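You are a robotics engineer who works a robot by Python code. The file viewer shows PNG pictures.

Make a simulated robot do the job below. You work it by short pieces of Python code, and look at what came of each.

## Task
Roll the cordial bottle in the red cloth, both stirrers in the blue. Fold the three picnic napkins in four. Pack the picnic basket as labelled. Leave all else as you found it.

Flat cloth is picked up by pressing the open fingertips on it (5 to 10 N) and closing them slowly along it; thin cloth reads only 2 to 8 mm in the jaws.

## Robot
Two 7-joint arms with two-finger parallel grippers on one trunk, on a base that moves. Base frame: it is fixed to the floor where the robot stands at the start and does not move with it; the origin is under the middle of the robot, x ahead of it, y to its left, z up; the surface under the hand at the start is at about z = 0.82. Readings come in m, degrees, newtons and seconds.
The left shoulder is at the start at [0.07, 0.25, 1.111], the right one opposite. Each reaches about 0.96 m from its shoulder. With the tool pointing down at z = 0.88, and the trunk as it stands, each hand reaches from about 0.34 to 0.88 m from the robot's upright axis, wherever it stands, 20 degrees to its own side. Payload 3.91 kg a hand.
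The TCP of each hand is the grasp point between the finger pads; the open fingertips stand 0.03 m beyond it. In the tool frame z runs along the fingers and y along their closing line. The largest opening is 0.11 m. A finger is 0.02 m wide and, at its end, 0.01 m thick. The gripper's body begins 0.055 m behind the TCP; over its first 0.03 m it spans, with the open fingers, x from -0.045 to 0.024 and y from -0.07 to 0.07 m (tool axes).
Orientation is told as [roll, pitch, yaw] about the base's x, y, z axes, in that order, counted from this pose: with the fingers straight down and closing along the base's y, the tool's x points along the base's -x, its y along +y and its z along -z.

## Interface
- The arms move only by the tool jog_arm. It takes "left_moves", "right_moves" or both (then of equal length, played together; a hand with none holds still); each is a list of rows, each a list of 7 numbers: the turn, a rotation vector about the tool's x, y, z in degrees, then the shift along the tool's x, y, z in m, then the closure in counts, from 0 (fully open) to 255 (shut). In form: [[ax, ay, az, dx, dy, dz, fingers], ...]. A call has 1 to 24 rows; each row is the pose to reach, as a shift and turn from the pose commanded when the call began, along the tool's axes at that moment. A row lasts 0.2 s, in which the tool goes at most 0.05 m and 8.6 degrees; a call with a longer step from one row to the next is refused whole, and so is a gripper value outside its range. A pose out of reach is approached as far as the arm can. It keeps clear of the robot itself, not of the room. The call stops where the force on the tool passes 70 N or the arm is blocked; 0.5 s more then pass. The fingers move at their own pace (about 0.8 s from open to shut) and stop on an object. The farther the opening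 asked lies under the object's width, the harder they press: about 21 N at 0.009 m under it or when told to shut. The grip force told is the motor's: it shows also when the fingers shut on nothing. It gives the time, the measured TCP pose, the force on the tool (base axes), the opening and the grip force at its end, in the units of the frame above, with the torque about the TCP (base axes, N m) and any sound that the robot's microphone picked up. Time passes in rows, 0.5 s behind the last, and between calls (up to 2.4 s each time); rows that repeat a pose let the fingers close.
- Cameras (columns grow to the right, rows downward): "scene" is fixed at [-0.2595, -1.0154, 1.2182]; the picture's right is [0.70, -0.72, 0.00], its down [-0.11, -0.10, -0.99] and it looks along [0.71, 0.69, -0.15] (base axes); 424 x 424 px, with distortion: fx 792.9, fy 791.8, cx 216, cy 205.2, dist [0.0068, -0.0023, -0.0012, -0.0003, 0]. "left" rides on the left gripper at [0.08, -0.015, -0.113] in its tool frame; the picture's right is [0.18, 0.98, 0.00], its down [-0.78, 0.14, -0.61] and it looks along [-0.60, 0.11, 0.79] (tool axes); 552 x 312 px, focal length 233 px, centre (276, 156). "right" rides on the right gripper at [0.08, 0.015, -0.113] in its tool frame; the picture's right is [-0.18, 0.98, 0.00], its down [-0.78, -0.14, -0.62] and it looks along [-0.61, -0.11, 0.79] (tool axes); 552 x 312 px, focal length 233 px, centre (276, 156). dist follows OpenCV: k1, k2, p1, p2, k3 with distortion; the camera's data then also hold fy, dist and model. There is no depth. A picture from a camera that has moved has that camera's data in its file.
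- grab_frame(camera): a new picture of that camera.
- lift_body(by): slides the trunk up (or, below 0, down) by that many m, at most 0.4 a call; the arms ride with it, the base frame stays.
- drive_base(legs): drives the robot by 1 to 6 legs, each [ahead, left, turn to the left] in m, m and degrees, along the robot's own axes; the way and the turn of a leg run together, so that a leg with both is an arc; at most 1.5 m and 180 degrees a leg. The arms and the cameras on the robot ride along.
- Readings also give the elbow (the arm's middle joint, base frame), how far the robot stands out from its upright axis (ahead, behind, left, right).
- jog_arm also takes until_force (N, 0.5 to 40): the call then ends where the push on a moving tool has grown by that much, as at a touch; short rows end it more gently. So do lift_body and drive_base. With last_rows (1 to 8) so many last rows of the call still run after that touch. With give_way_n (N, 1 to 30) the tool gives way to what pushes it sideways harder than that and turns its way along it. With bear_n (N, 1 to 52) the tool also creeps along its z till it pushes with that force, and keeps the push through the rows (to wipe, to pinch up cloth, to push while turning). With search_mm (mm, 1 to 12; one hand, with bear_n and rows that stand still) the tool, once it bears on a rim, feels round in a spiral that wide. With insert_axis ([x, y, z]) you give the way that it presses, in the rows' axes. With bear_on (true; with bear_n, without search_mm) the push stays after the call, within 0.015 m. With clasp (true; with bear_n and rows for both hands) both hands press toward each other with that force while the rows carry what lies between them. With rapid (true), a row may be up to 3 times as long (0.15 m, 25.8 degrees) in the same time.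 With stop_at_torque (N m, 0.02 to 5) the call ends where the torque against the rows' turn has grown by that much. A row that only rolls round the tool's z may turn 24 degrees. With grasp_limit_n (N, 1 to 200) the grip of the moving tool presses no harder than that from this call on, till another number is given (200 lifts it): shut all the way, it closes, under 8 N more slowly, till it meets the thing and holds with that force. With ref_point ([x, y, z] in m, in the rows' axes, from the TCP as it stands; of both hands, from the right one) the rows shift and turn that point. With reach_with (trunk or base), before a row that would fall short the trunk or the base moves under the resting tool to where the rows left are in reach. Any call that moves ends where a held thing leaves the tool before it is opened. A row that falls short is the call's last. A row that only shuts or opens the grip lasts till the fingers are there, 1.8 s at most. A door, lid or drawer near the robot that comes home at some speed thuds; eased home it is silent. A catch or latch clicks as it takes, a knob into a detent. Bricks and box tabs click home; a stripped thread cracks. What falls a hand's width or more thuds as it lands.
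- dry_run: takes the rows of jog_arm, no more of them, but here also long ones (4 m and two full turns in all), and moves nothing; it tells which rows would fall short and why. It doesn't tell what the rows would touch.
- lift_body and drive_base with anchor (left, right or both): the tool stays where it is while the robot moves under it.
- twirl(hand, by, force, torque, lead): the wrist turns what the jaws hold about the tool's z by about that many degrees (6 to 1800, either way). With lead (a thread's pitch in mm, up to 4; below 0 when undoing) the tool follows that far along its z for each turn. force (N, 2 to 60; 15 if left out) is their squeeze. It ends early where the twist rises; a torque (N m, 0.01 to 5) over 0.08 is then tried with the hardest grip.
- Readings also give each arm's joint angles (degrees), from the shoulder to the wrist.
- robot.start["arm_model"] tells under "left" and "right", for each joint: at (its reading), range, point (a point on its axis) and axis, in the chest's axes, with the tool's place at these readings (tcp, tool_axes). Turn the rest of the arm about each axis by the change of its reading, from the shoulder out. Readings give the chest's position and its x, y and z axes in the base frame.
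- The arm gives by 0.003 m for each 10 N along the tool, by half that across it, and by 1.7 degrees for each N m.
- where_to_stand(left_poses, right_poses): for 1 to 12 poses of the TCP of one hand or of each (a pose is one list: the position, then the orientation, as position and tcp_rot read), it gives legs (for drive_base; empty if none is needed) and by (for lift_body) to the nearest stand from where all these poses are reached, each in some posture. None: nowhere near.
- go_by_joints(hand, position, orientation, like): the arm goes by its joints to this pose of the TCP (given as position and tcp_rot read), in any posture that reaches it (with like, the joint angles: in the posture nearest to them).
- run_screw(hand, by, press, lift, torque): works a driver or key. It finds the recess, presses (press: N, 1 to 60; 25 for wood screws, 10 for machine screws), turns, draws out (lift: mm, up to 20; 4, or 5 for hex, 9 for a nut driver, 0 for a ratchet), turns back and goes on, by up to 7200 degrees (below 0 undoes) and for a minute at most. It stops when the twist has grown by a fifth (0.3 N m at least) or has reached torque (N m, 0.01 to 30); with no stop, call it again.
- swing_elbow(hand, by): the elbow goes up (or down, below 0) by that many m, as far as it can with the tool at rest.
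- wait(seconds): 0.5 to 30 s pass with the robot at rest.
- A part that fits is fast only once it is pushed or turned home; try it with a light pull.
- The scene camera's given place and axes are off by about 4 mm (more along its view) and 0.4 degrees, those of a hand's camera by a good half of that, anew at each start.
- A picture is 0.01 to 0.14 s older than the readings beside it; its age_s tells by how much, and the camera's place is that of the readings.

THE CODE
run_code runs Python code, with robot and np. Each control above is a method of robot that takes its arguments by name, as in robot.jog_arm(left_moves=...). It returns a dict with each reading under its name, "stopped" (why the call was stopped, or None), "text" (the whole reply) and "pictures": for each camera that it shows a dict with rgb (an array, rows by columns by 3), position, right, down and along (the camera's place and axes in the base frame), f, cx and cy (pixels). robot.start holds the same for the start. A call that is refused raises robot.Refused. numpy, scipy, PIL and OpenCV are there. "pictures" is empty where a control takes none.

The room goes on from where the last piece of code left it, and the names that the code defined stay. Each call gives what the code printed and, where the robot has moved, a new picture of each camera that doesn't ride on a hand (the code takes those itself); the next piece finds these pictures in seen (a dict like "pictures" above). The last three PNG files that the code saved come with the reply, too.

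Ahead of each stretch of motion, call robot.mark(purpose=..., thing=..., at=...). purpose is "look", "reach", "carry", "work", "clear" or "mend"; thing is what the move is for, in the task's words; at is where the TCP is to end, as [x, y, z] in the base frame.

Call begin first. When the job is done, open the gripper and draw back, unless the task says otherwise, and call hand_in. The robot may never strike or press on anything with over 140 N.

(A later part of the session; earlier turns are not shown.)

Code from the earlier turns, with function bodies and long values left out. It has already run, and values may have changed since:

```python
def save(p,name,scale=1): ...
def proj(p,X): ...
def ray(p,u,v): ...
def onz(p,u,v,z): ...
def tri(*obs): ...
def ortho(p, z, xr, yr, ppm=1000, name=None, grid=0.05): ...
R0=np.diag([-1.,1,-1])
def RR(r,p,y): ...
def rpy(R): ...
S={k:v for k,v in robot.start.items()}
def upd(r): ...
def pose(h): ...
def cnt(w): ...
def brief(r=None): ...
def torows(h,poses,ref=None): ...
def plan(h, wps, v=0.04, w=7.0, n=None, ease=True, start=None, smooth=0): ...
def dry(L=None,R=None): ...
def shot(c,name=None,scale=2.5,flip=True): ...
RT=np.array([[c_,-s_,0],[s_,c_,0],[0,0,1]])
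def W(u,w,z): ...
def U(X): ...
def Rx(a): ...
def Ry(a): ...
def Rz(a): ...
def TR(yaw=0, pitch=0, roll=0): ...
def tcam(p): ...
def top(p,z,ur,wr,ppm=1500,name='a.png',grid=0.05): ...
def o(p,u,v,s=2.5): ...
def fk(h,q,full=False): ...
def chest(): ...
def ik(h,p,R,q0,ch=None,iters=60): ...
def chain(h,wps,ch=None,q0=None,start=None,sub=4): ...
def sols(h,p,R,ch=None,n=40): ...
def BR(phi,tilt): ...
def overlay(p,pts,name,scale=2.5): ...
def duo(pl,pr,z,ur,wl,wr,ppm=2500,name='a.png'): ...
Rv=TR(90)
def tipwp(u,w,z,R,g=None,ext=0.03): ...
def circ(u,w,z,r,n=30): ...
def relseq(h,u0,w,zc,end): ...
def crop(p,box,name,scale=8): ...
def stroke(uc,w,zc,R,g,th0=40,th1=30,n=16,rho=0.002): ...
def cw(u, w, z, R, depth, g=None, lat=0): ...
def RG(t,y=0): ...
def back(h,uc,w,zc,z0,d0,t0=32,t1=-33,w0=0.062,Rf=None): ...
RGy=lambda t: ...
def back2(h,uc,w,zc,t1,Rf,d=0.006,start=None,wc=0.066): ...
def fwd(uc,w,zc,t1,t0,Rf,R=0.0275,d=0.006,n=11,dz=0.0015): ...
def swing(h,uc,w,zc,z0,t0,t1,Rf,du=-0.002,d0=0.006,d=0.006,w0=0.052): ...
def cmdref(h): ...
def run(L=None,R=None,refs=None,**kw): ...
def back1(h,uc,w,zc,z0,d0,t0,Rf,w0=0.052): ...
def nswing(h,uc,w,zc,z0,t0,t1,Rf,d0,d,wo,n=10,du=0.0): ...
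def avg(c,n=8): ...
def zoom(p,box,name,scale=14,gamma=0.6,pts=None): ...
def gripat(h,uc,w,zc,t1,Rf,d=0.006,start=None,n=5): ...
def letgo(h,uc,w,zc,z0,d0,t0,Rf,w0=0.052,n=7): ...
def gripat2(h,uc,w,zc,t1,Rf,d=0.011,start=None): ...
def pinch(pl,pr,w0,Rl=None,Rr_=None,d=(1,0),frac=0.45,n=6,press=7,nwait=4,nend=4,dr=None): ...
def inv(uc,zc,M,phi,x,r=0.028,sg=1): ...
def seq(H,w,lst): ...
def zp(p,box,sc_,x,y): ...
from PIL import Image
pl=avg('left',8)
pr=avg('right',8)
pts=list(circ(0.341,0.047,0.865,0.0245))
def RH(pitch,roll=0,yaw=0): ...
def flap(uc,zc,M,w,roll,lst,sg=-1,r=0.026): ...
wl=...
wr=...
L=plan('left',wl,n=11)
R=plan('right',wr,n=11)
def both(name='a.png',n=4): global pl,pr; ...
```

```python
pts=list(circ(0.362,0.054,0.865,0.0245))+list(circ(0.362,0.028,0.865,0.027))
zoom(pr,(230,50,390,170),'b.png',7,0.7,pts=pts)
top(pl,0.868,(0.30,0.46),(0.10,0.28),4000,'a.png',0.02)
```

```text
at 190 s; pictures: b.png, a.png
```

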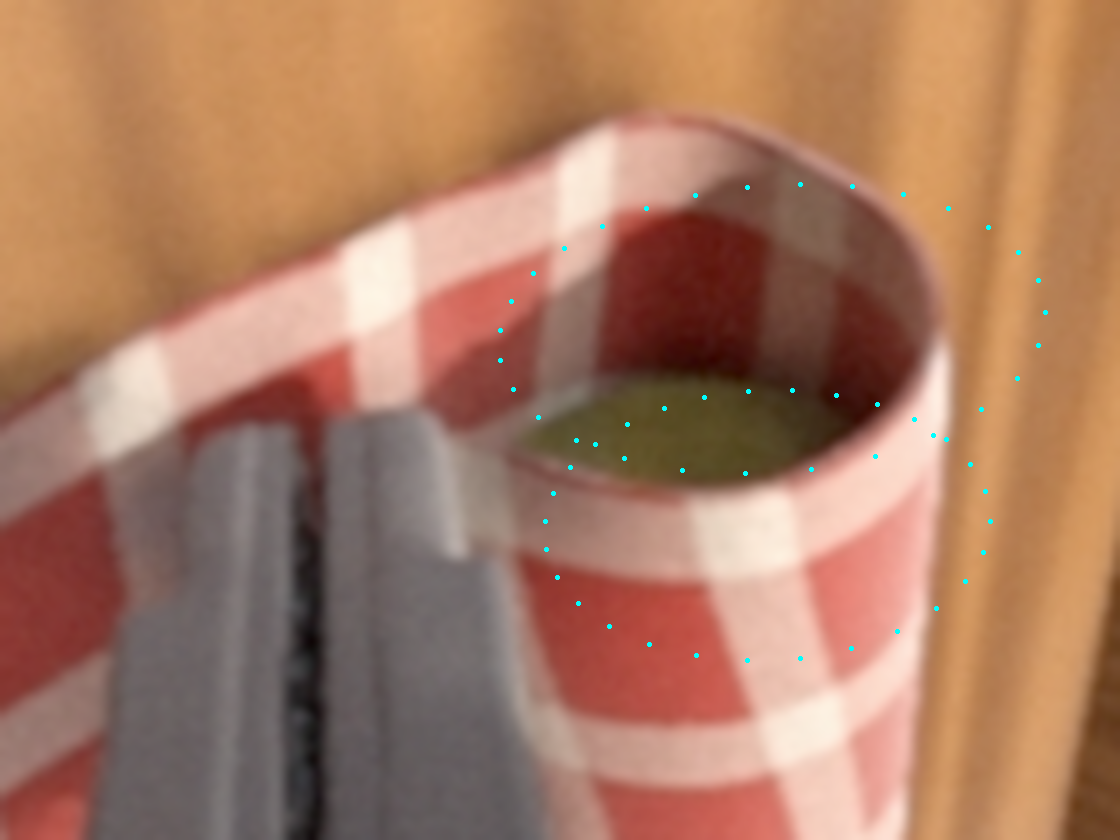

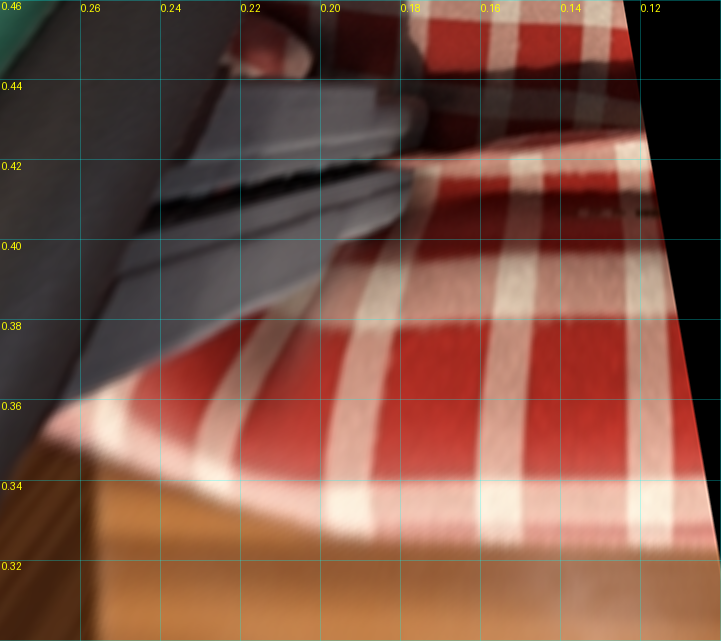

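```python
robot.mark(purpose='clear',thing='red cloth near edge',at=list(W(0.53,0.215,0.89)))
pL,RLc=pose('left'); pR,RRc=pose('right')
r=run([(pL,RLc,cnt(0.013))],[(pR,RRc,cnt(0.013))],quiet=True)
robot.mark(purpose='reach',thing='red cloth far edge',at=list(W(0.53,0.215,0.888)))
wl=[(pL-0.028*RLc[:,2],RLc,cnt(0.013)),(W(0.49,0.205,0.918),RH(20,-3),cnt(0.026)),(W(0.53,0.217,0.888),Rv,cnt(0.034))]
wr=[(pR-0.028*RRc[:,2],RRc,cnt(0.013)),(W(0.478,0.031,0.914),RH(20,3),cnt(0.026)),(W(0.504,0.035,0.885),Rv,cnt(0.034))]
st=lambda p,R,g:(p,R,g)
L=plan('left',wl,n=9); R=plan('right',wr,n=9)
r=run(L,R)
both()
duo(pl,pr,0.841,(0.32,0.58),(0.12,0.30),(-0.02,0.16),2800,'c.png')
```

```text
t 193.1 stopped: None
  left [0.4696, 0.3285, 0.8876] [0.2, 0.0, 102.8] F [-0.4, 0.0, 0.1] T [0.01, -0.06, 0.0] open 0.035 ff 0.1 j [106.8, 33.5, -120.5, 86.9, -74.1, 70.5, -43.2] elb [0.1639, 0.5061, 1.1999]
  right [0.4839, 0.1456, 0.8856] [0.0, 0.0, 102.7] F [0.3, -0.5, 0.1] T [0.08, 0.05, -0.01] open 0.035 ff 0.1 j [96.0, 9.2, -103.8, 77.6, 98.6, -78.7, -22.9] elb [0.395, -0.2111, 1.1481]
at 193 s; pictures: scene, a.png, c.png
```

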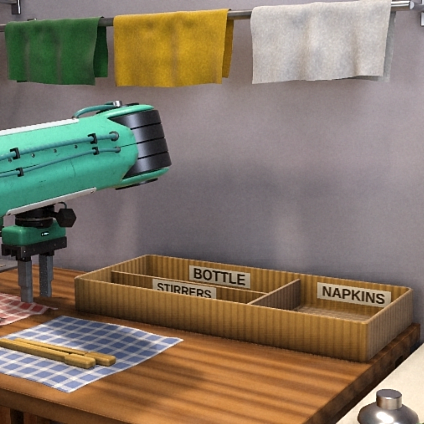

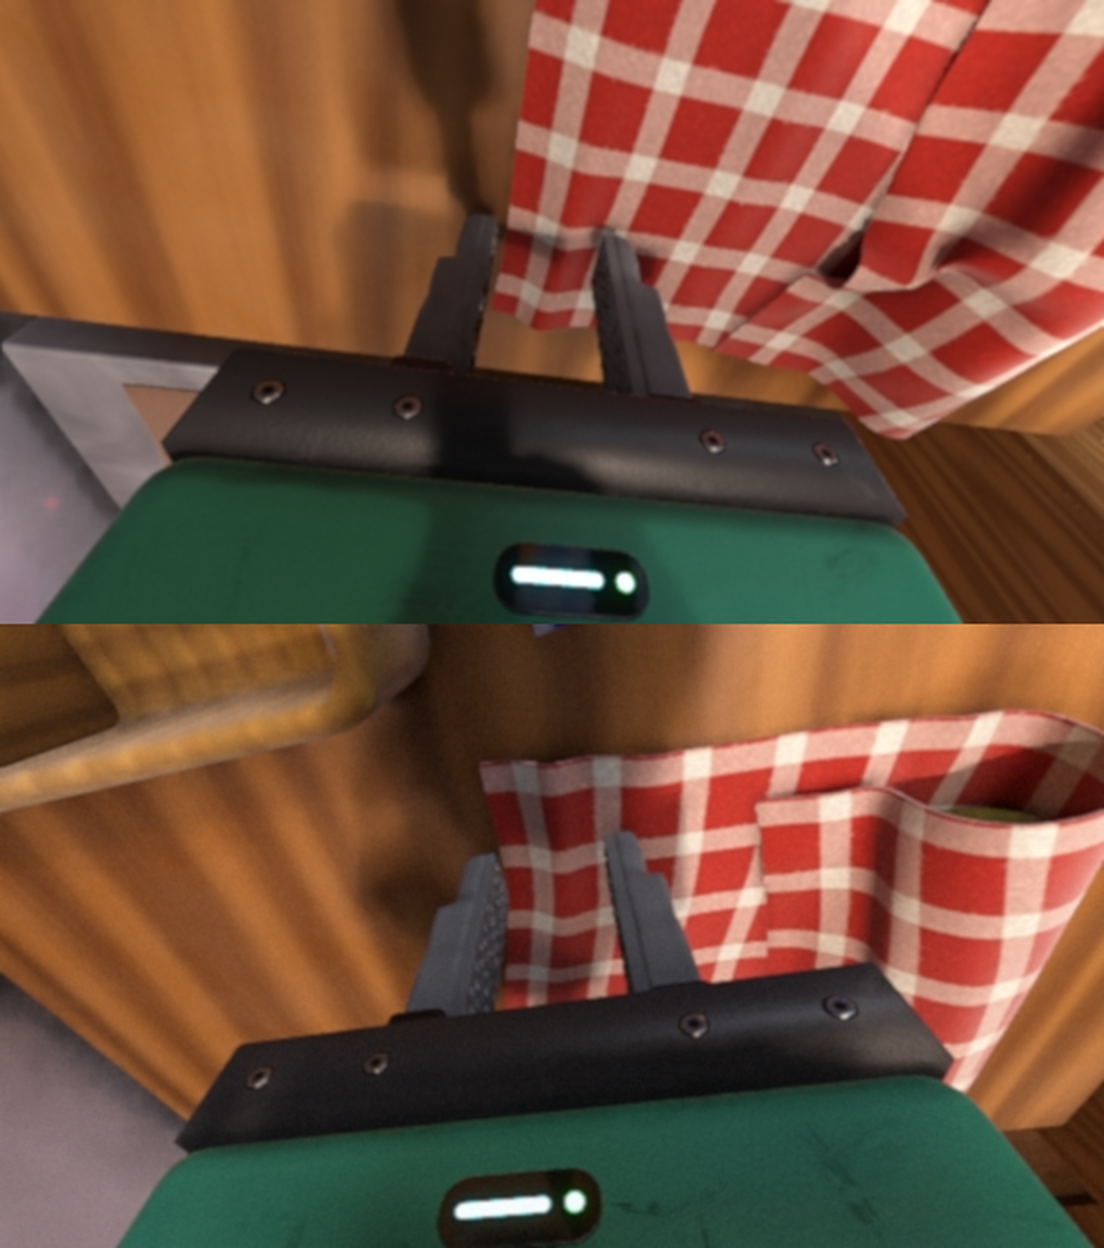

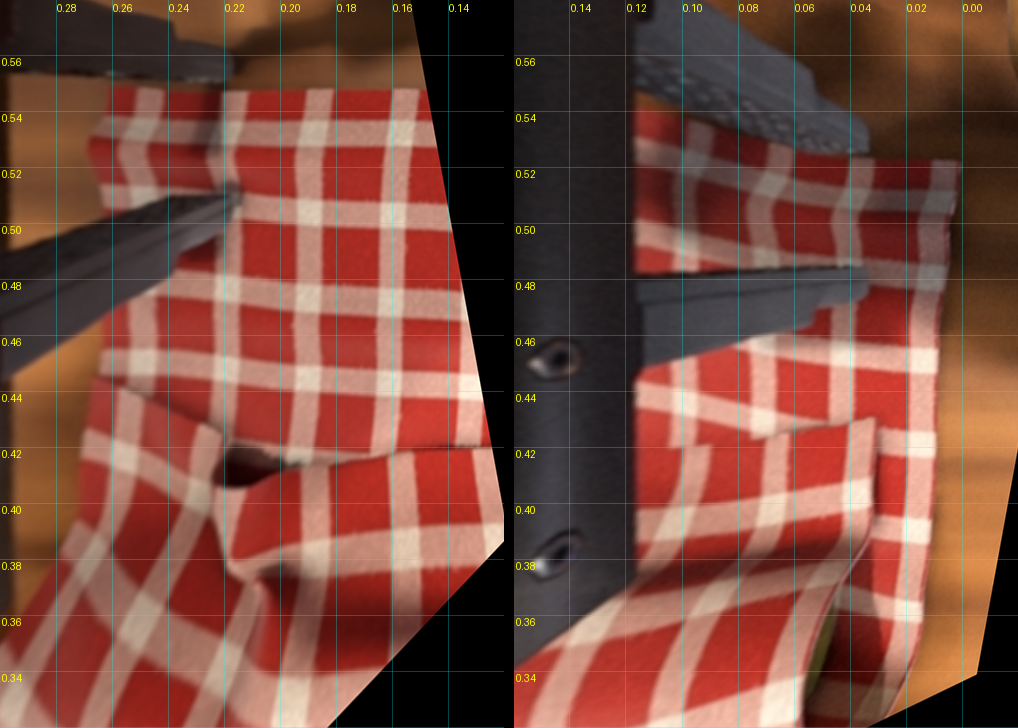

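```python
pts=list(circ(0.360,0.054,0.865,0.0245))
zoom(pr,(400,30,552,170),'b.png',7,0.7,pts=pts)
robot.mark(purpose='reach',thing='red cloth far edge',at=list(W(0.51,0.217,0.873)))
r=run([(W(0.5245,0.217,0.879),Rv,cnt(0.035)),(W(0.5245,0.217,0.8745),Rv,cnt(0.035))],[(W(0.5005,0.035,0.876),Rv,cnt(0.035)),(W(0.5005,0.035,0.871),Rv,cnt(0.035))],quiet=True)
r=pinch((0.5245,0.217,0.8735),(0.5005,0.035,0.870),0.035,d=(-1,0),nwait=3)
both()
```

```text
t 196.8 stopped: None
  left [0.4493, 0.3232, 0.8736] [-0.8, 0.1, 102.4] F [1.3, 0.2, 6.6] T [0.05, -0.12, -0.02] open 0.0043 ff 2.5 j [106.5, 35.4, -121.2, 91.8, -77.1, 68.1, -40.1] elb [0.156, 0.5161, 1.1959]
  right [0.4662, 0.1406, 0.8691] [-0.7, 0.0, 102.6] F [2.0, 0.1, 8.3] T [0.04, 0.03, 0.0] open 0.0033 ff 2.9 j [94.9, 10.2, -104.3, 81.7, 96.1, -77.1, -19.4] elb [0.397, -0.2179, 1.1401]
at 197 s; pictures: scene, b.png, a.png
```

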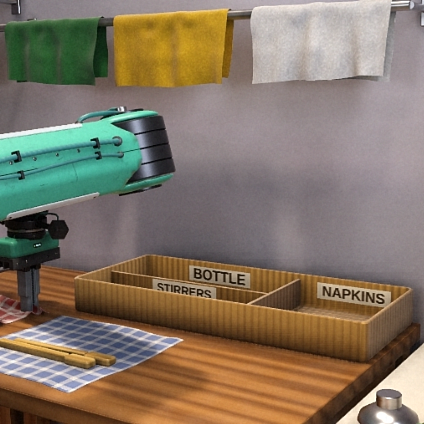

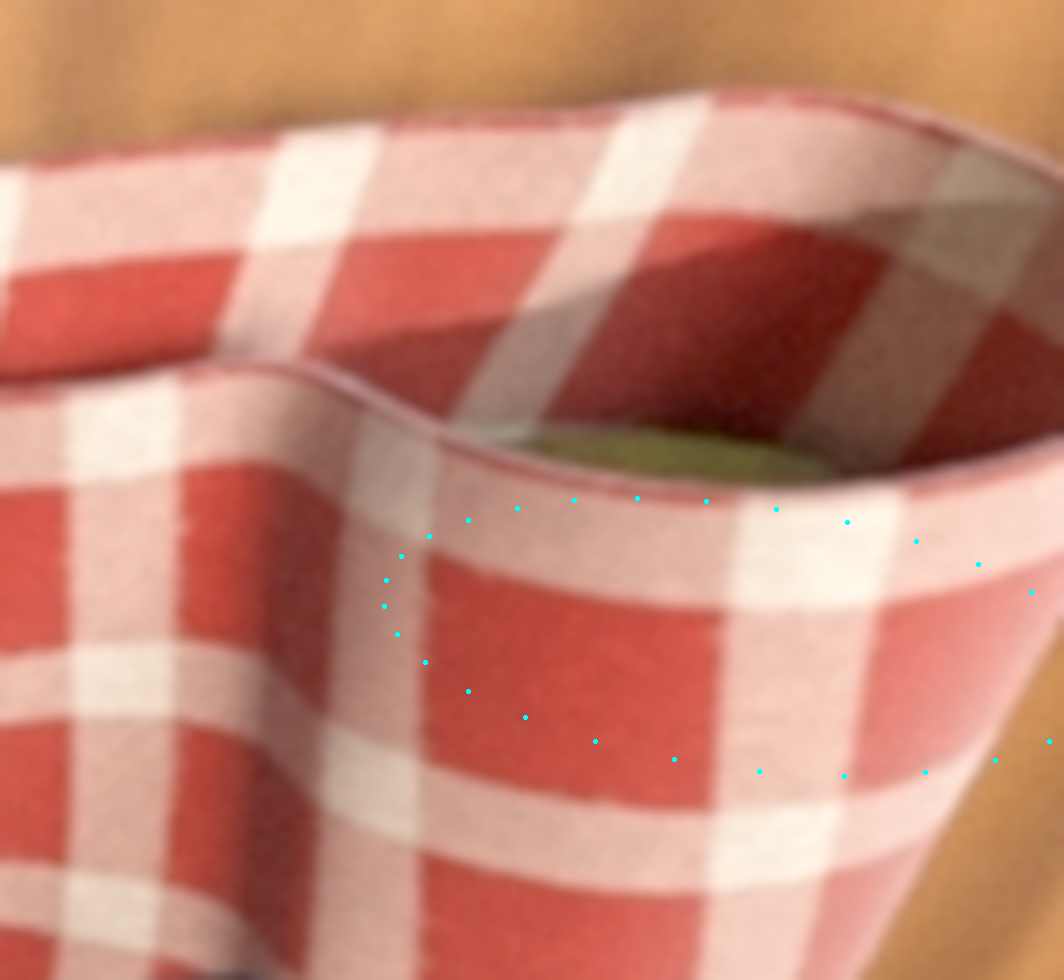

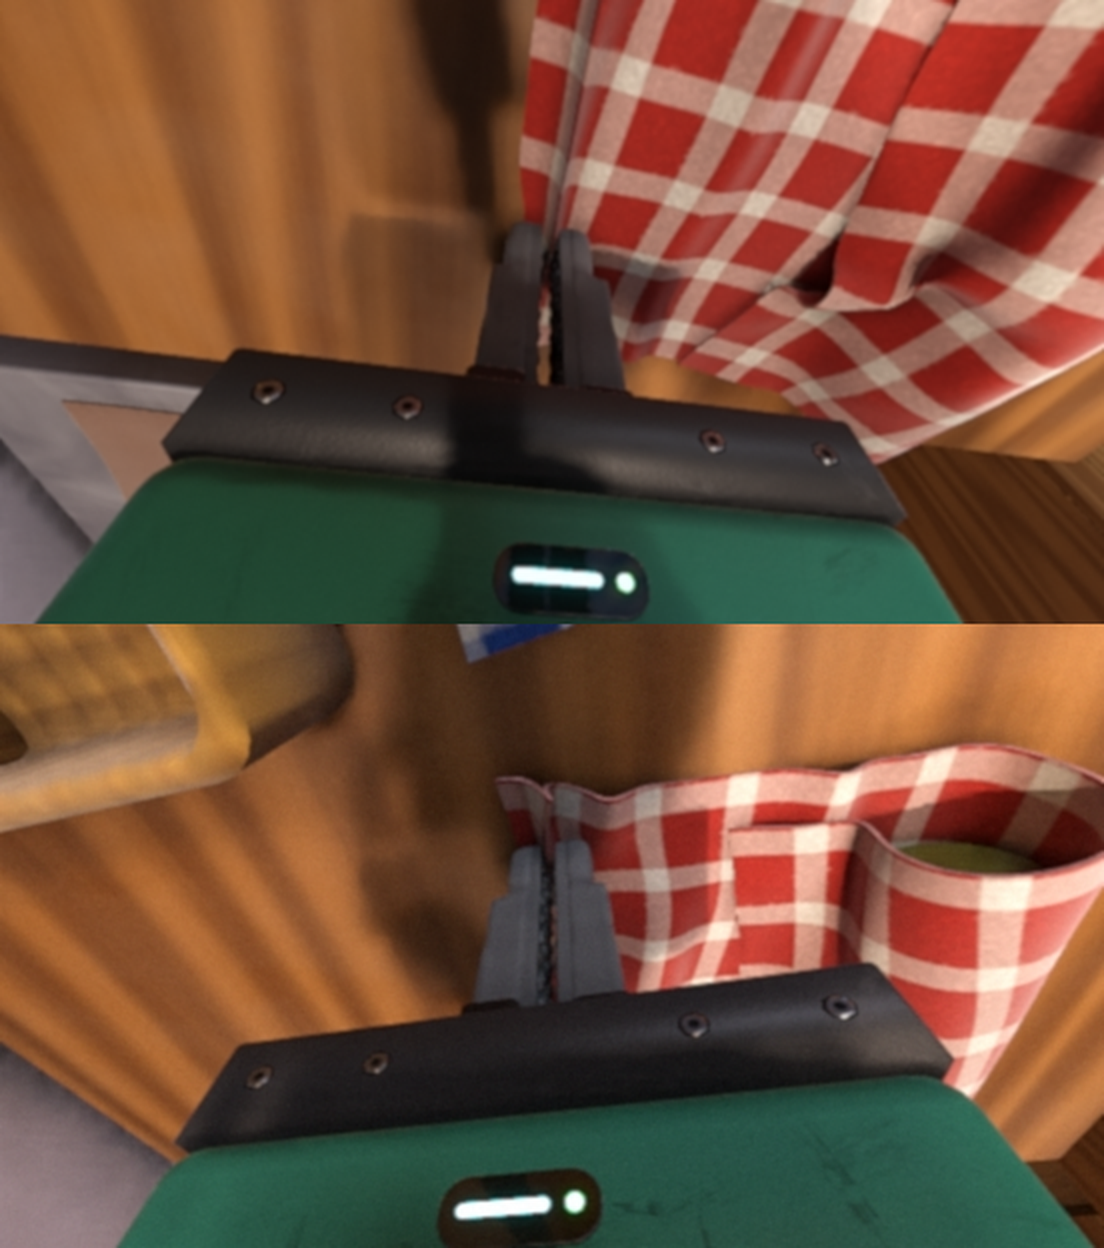

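```python
pts=list(circ(0.367,0.052,0.865,0.0245))
zoom(pr,(400,40,552,180),'b.png',7,0.7,pts=pts)
wl=flap(0.371,0.868,0.136,0.220,0,[(20,0,0),(50,0,0),(80,0,0),(110,0,-4),(140,0.001,-10),(170,0.004,-17),(200,0.009,-24),(228,0.014,-28)],sg=1,r=0.0275)
wr=flap(0.367,0.865,0.117,0.038,0,[(20,0,0),(50,0,0),(80,0,0),(110,0,-4),(140,0.001,-10),(170,0.005,-17),(198,0.011,-24),(220,0.018,-28)],sg=1,r=0.0275)
L=plan('left',wl,n=13); R=plan('right',wr,n=13)
dry(L,R)
pe=wl[-1]; L2=L+[(pe[0]-0.035*pe[1][:,2],pe[1],200)]; pe=wr[-1]; R2=R+[(pe[0]-0.035*pe[1][:,2],pe[1],200)]
dry(L2,R2)
```

```text
20 0.4992 0.8854
50 0.4641 0.9361
80 0.415 0.9593
110 0.3684 0.9556
140 0.3342 0.9339
170 0.3143 0.9052
200 0.3065 0.8771
228 0.3094 0.8563
20 0.4773 0.8759
50 0.4478 0.9186
80 0.4077 0.9376
110 0.3709 0.9347
140 0.3448 0.9187
170 0.327 0.8991
198 0.3161 0.881
220 0.3088 0.8672
left hand would fall short: row 12, 13 (row 12: joint 4 at its end (1 is at the shoulder); short by 0.004 m and 1.0 degrees; the last pose is in reach with the trunk moved by 0.05 m; with reach_with the robot looks for a place from which the rows are in reach)
left hand would fall short: row 12, 13, 14 (row 12: joint 4 at its end (1 is at the shoulder); short by 0.004 m and 1.0 degrees; the last pose is in reach with the trunk moved by 0.1 m; with reach_with the robot looks for a place from which the rows are in reach)
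at 197 s; pictures: scene, b.png
```

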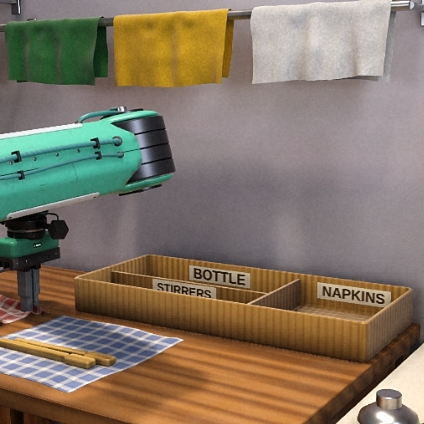

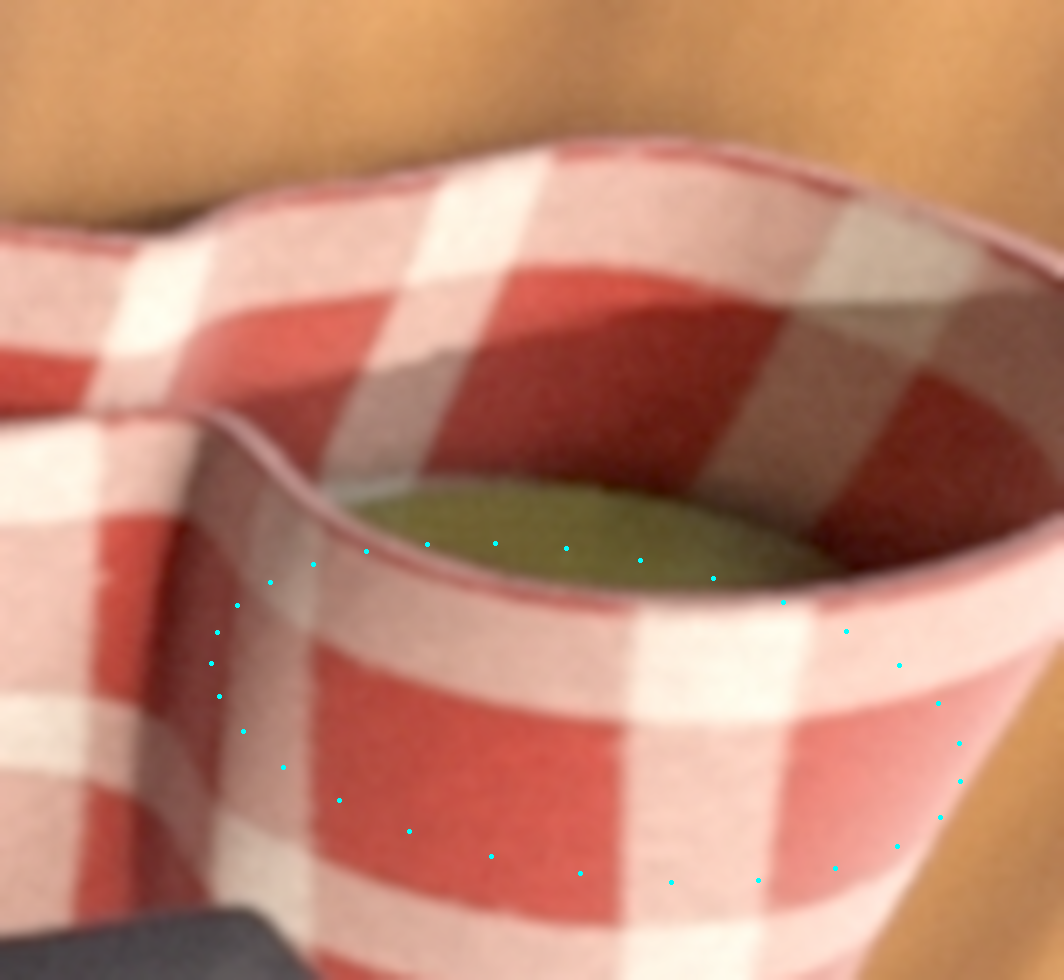

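```python
wl=flap(0.369,0.868,0.138,0.221,0,[(20,0,0),(50,0,0),(80,0,0),(110,0,-2),(140,0.001,-6),(170,0.004,-10),(200,0.008,-14),(228,0.012,-16)],sg=1,r=0.0275)
wr=flap(0.365,0.865,0.119,0.040,0,[(20,0,0),(50,0,0),(80,0,0),(110,0,-4),(140,0.001,-10),(170,0.005,-17),(198,0.010,-24),(221,0.016,-28)],sg=1,r=0.0275)
L=plan('left',wl,n=13); R=plan('right',wr,n=13)
pe=wl[-1]; L2=L+[(pe[0]-0.035*pe[1][:,2],pe[1],200)]; pe=wr[-1]; R2=R+[(pe[0]-0.035*pe[1][:,2],pe[1],200)]
d=dry(L2,R2)
if 'every row' in d['text']:
    robot.mark(purpose='work',thing='red cloth round the cordial bottle',at=list(wl[-1][0]))
    r=run(L,R); both()
```

```text
20 0.4991 0.8861
50 0.4633 0.9377
80 0.4134 0.9613
110 0.3657 0.9575
140 0.3307 0.9352
170 0.3103 0.9056
200 0.3046 0.8767
228 0.3094 0.8563
20 0.4772 0.8766
50 0.4471 0.9201
80 0.4061 0.9396
110 0.3682 0.9366
140 0.3412 0.92
170 0.323 0.8994
198 0.3142 0.8807
221 0.3091 0.8668
every row is in reach
t 199.8 stopped: None
  left [0.2446, 0.2818, 0.8847] [-15.6, 0.0, 102.9] F [0.0, -0.8, 0.3] T [0.01, 0.03, 0.0] open 0.0023 ff 21.3 j [112.5, 53.0, -124.1, 138.9, -109.9, 68.4, -1.5] elb [0.0509, 0.5859, 1.199]
  right [0.2784, 0.1035, 0.894] [-27.4, -0.2, 103.1] F [0.4, -0.1, 0.5] T [0.09, 0.16, 0.02] open 0.0023 ff 21.0 j [105.9, 6.8, -110.7, 125.2, 67.3, -79.1, 32.7] elb [0.382, -0.1979, 1.2151]
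at 200 s; pictures: scene, a.png
```

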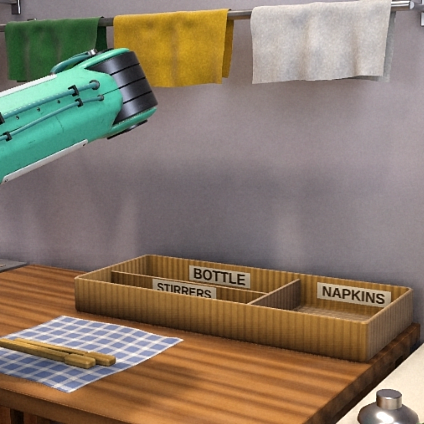

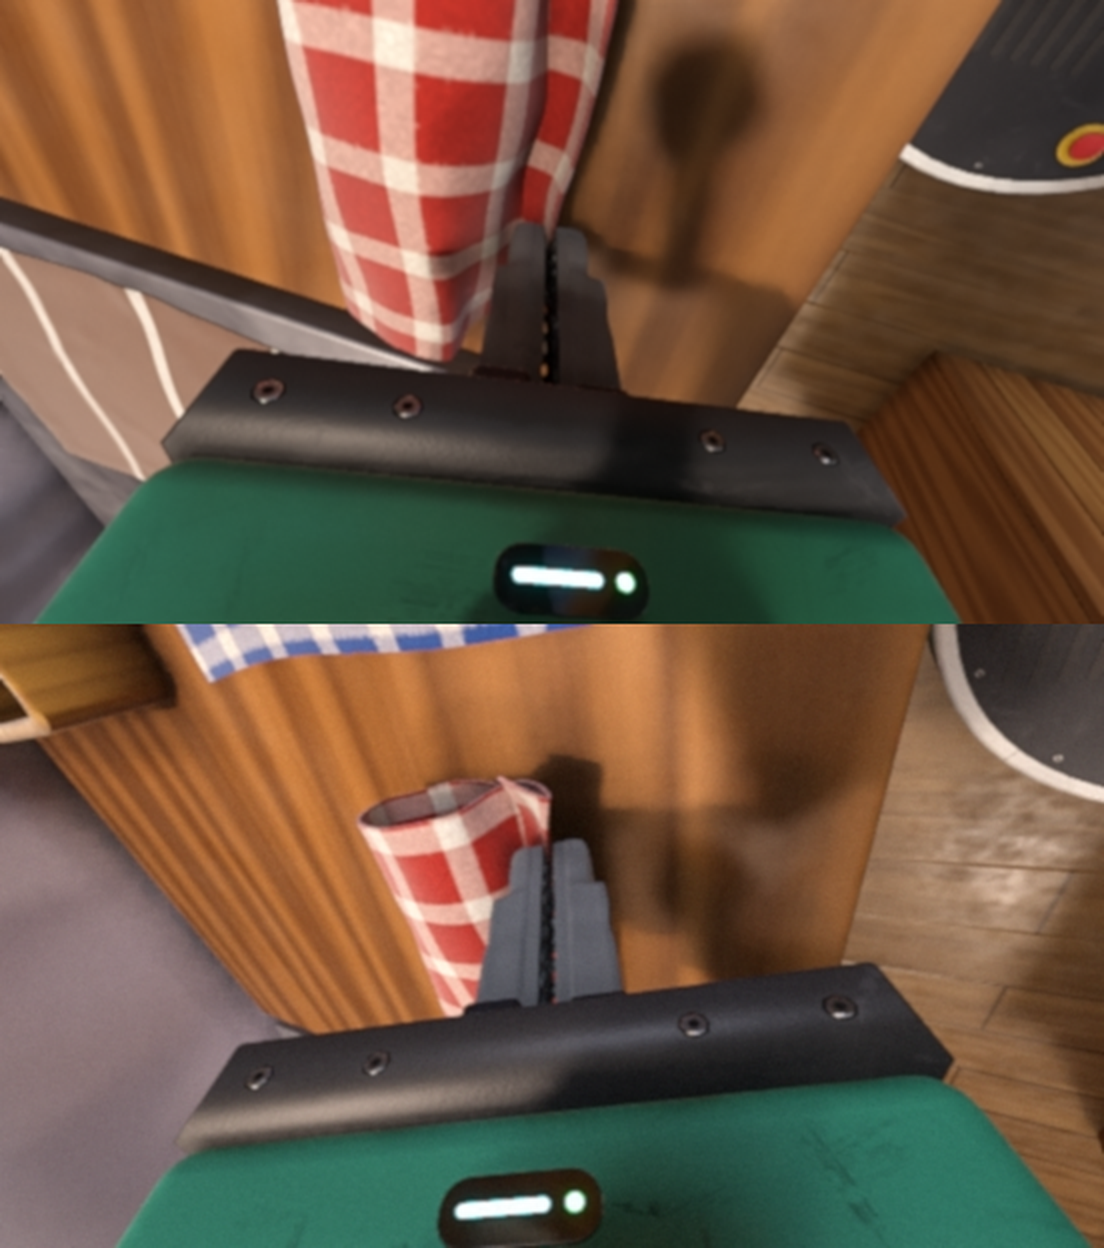

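```python
pl=avg('left',8); pr=avg('right',8)
pts=list(circ(0.349,0.003,0.866,0.027))
zoom(pr,(165,55,315,200),'b.png',7,0.7,pts=pts)
top(pl,0.868,(0.26,0.42),(0.12,0.29),4500,'a.png',0.02)
```

```text
at 200 s; pictures: b.png, a.png
```

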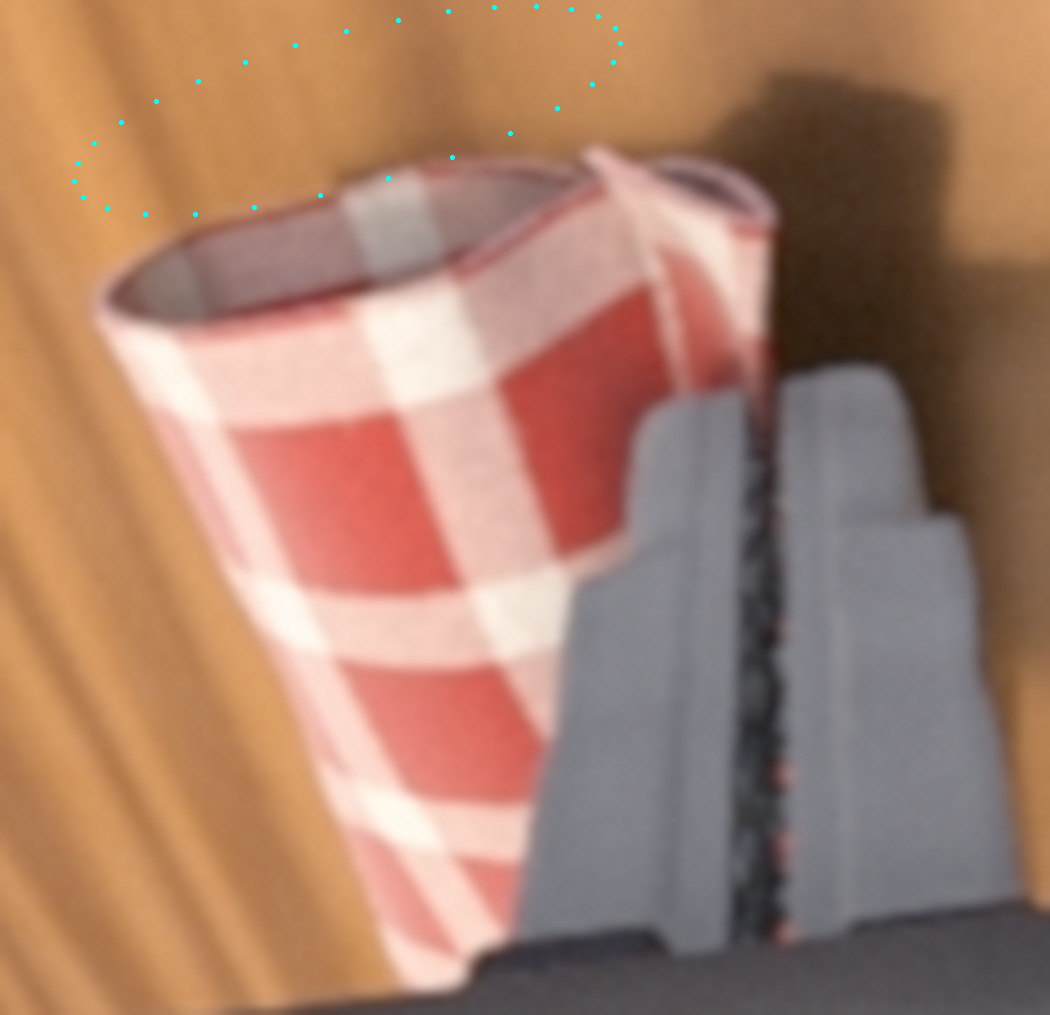

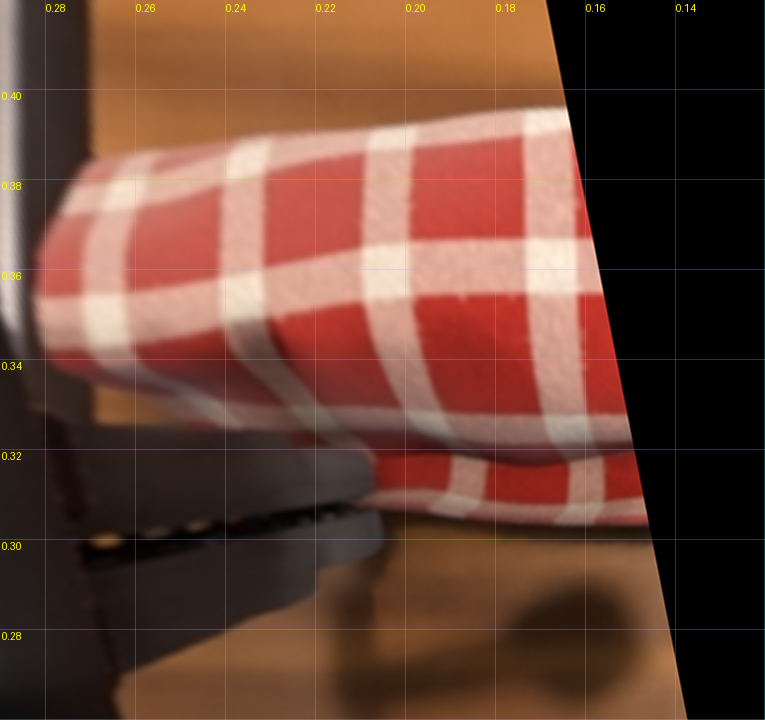

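```python
robot.mark(purpose='clear',thing='red cloth far edge',at=list(W(0.27,-0.12,0.95)))
pL,RLc=pose('left'); pR,RRc=pose('right')
r=run([(pL,RLc,cnt(0.013))],[(pR,RRc,cnt(0.013))],quiet=True)
pre=cw(0.356,0.125,0.869,RH(20),-0.062,cnt(0.072))
wl=[(pL-0.025*RLc[:,2],RLc,cnt(0.013)),(W(0.305,0.215,0.945),RH(-8),cnt(0.03)),(W(0.35,0.17,0.96),RH(8),cnt(0.055)),pre]
wr=[(pR-0.025*RRc[:,2],RRc,cnt(0.013)),(W(0.275,0.01,0.945),RH(-18),cnt(0.02)),(W(0.27,-0.06,0.955),RH(-8),cnt(0.03)),(W(0.27,-0.10,0.95),Rv,cnt(0.035))]
L=plan('left',wl,n=10); R=plan('right',wr,n=10)
print([round(U(a[0])[1]-U(b[0])[1],3) for a,b in zip(L,R)])
d=dry(L,R)
if 'every row' in d['text']:
    robot.mark(purpose='reach',thing='red roll with the bottle',at=list(pre[0]))
    r=run(L,R); both()
```

```text
[np.float64(0.182), np.float64(0.185), np.float64(0.194), np.float64(0.194), np.float64(0.204), np.float64(0.213), np.float64(0.22), np.float64(0.223), np.float64(0.224), np.float64(0.225)]
every row is in reach
t 208.7 stopped: None
  left [0.3506, 0.2068, 0.9543] [19.9, -0.4, 102.6] F [0.2, 0.3, 0.0] T [-0.02, -0.02, 0.02] open 0.0729 ff 0.1 j [110.0, 30.5, -112.9, 100.6, -57.3, 84.5, -28.7] elb [0.1718, 0.4889, 1.2259]
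  right [0.2832, -0.0377, 0.9502] [-0.1, 0.3, 102.4] F [0.5, -0.5, 0.1] T [0.08, 0.07, -0.01] open 0.034 ff 0.2 j [107.6, 35.1, -102.7, 131.1, 99.1, -79.1, 4.1] elb [0.3629, -0.3921, 1.2099]
at 209 s; pictures: scene, a.png
```

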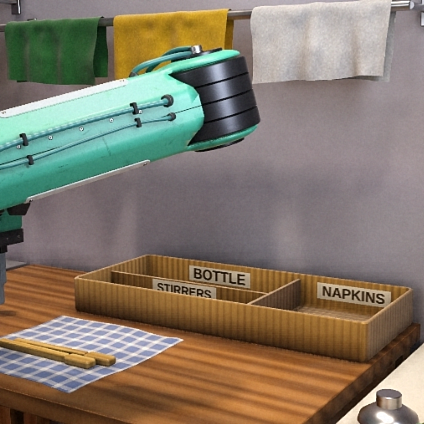

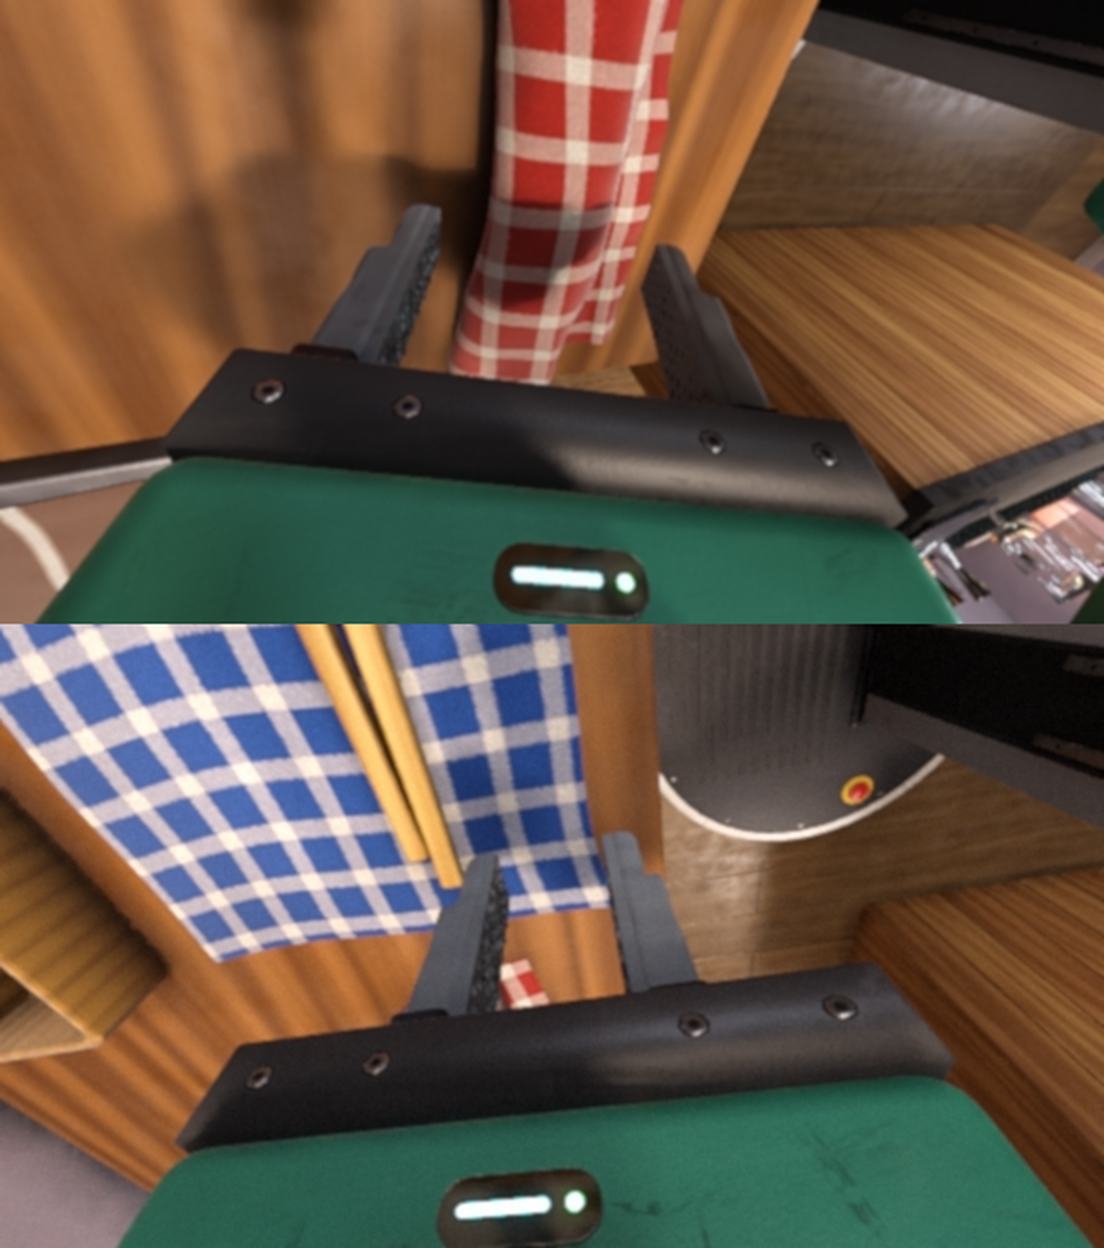

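```python
pl=avg('left',8)
top(pl,0.869,(0.24,0.44),(0.03,0.30),3500,'a.png',0.02)
top(pl,0.844,(0.24,0.44),(0.03,0.30),3500,'b.png',0.02)
print(U(np.array(pl['position'])))
for x,y in[(497,10),(495,150),(484,230),(655,20),(627,150),(607,230)]:
    o_,d_=ray(*o(pl,x,y,2)); o_=U(o_); d_=RT.T@d_
    n=np.array([d_[2],-d_[0]]); n/=np.linalg.norm(n)
    t=(0.869-o_[2])/d_[2]; X=o_+t*d_
    print(X, 'centre if r=.028:', X[0]+(-1 if x<550 else 1)*0.028/abs(n[0]))
```

```text
[0.4397 0.0422 1.0547]
[0.3894 0.0634 0.869 ] centre if r=.028: 0.36043815101707943
[0.385  0.1125 0.869 ] centre if r=.028: 0.3557901924536419
[0.3863 0.1502 0.869 ] centre if r=.028: 0.3571142293870044
[0.3265 0.058  0.869 ] centre if r=.028: 0.3592794476043312
[0.3228 0.1093 0.869 ] centre if r=.028: 0.3558455766956627
[0.3213 0.1512 0.869 ] centre if r=.028: 0.35454441395750214
at 209 s; pictures: a.png, b.png
```

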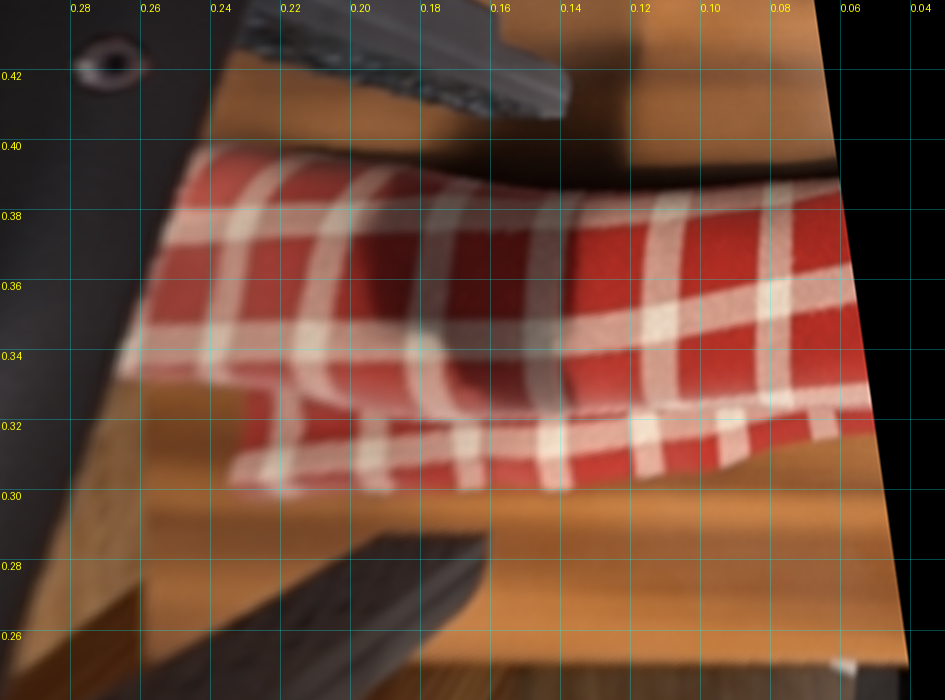

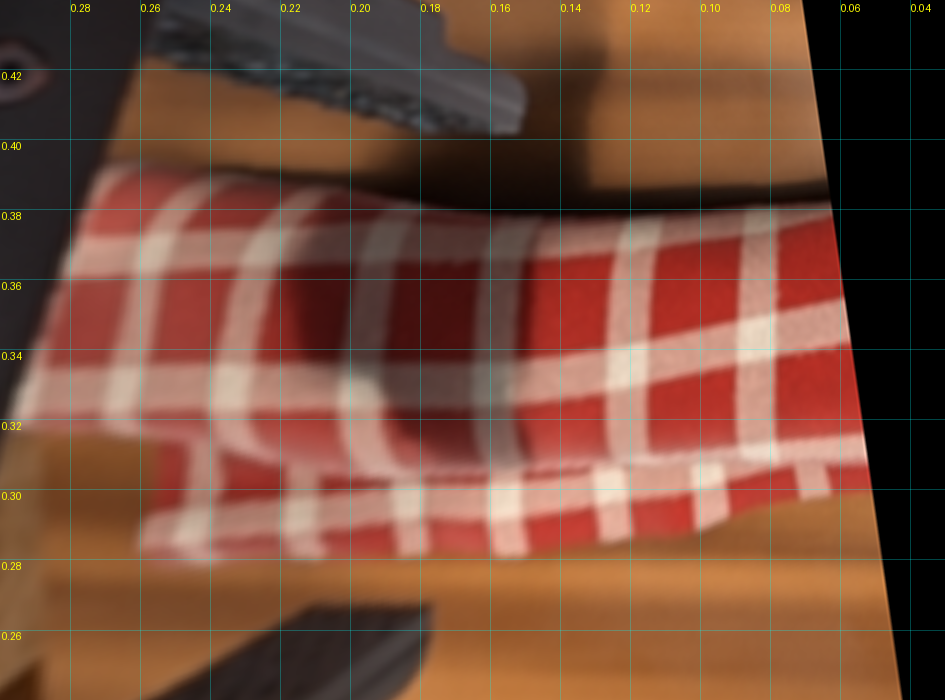

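```python
Rg=RH(15,0,2); uc,wc,zc=0.3565,0.114,0.869
g1=cw(uc,wc,zc,Rg,0.012,cnt(0.072))
robot.mark(purpose='reach',thing='red roll with the bottle',at=list(g1[0]))
L=plan('left',[cw(uc,wc,zc,Rg,-0.03,cnt(0.073)),g1],n=5)+[(g1[0],Rg,255)]
r=run(L,None)
robot.mark(purpose='work',thing='red roll: tuck its tail under',at=list(W(0.645,0.125,0.887)))
if 0.045<S['left_opening']<0.062:
    L=plan('left',[cw(uc+0.01,wc,zc+0.03,RH(13,0,2),0.012,255),cw(0.44,0.12,zc+0.09,RH(5,0,1),0.012,255),cw(0.58,0.125,zc+0.095,RH(-8,0,0),0.012,255)],v=0.04)
    r=run(L,None); both()
```

```text
t 210.8 stopped: None
  left [0.3264, 0.1906, 0.8864] [15.2, 0.4, 104.6] F [0.4, -0.2, 0.3] T [-0.02, -0.06, 0.0] open 0.0521 ff 21.4 j [106.6, 30.7, -116.7, 108.1, -66.2, 73.2, -20.9] elb [0.1781, 0.4911, 1.2028]
  right [0.2836, -0.038, 0.9502] [0.0, 0.2, 102.4] F [0.4, -0.4, 0.3] T [0.06, 0.06, -0.01] open 0.034 ff 0.1 j [107.7, 35.1, -102.6, 131.1, 99.3, -79.2, 4.0] elb [0.3618, -0.3931, 1.2101]
t 213.1 stopped: None
  left [0.5361, 0.2481, 0.9828] [-8.1, -0.2, 102.6] F [-0.1, 0.0, -4.2] T [-0.05, -0.01, -0.02] open 0.0521 ff 21.1 j [110.4, 22.9, -113.7, 78.8, -74.9, 74.2, -38.9] elb [0.2019, 0.4461, 1.235]
  right [0.2836, -0.0379, 0.95] [0.0, 0.3, 102.4] F [0.6, -0.5, 0.1] T [0.07, 0.09, -0.01] open 0.034 ff 0.0 j [107.7, 35.1, -102.7, 131.2, 99.2, -79.2, 4.1] elb [0.3632, -0.3929, 1.21]
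at 214 s; pictures: scene, a.png
```

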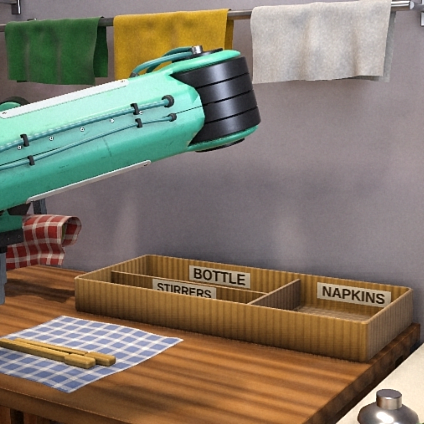

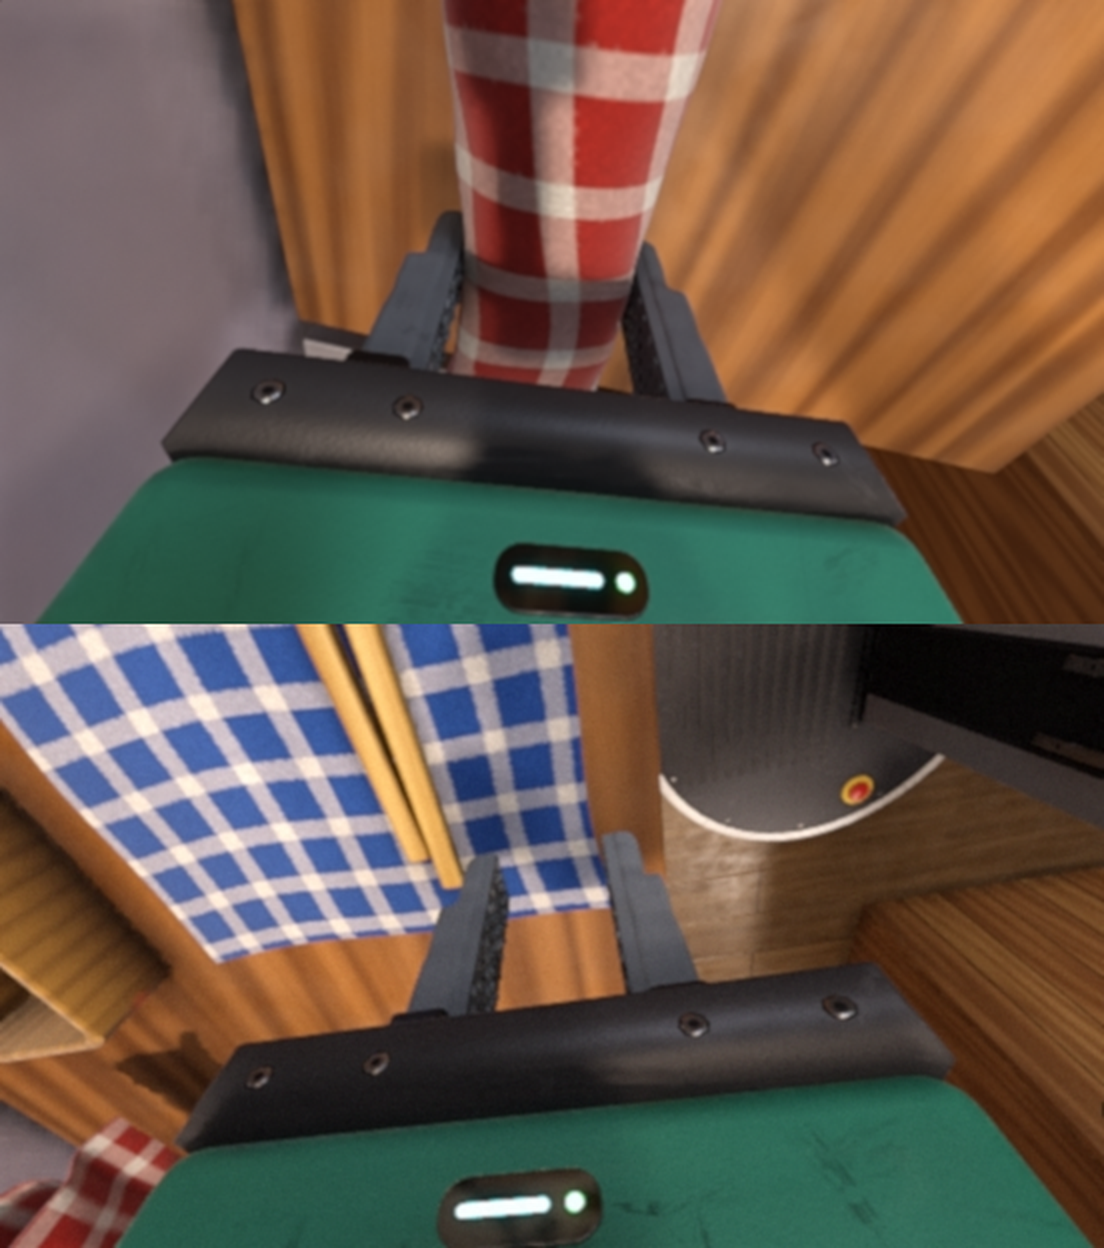

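```python
ps=avg('scene',8)
pts=list(circ(0.58,0.012,0.964,0.028))+[W(0.552,0.012,z) for z in np.arange(0.88,0.95,0.01)]
zoom(ps,(0,195,110,290),'b.png',10,0.7,pts=pts)
pl=avg('left',4); top(pl,0.842,(0.5,0.85),(-0.02,0.32),2500,'a.png',0.02)
```

```text
at 214 s; pictures: b.png, a.png
```

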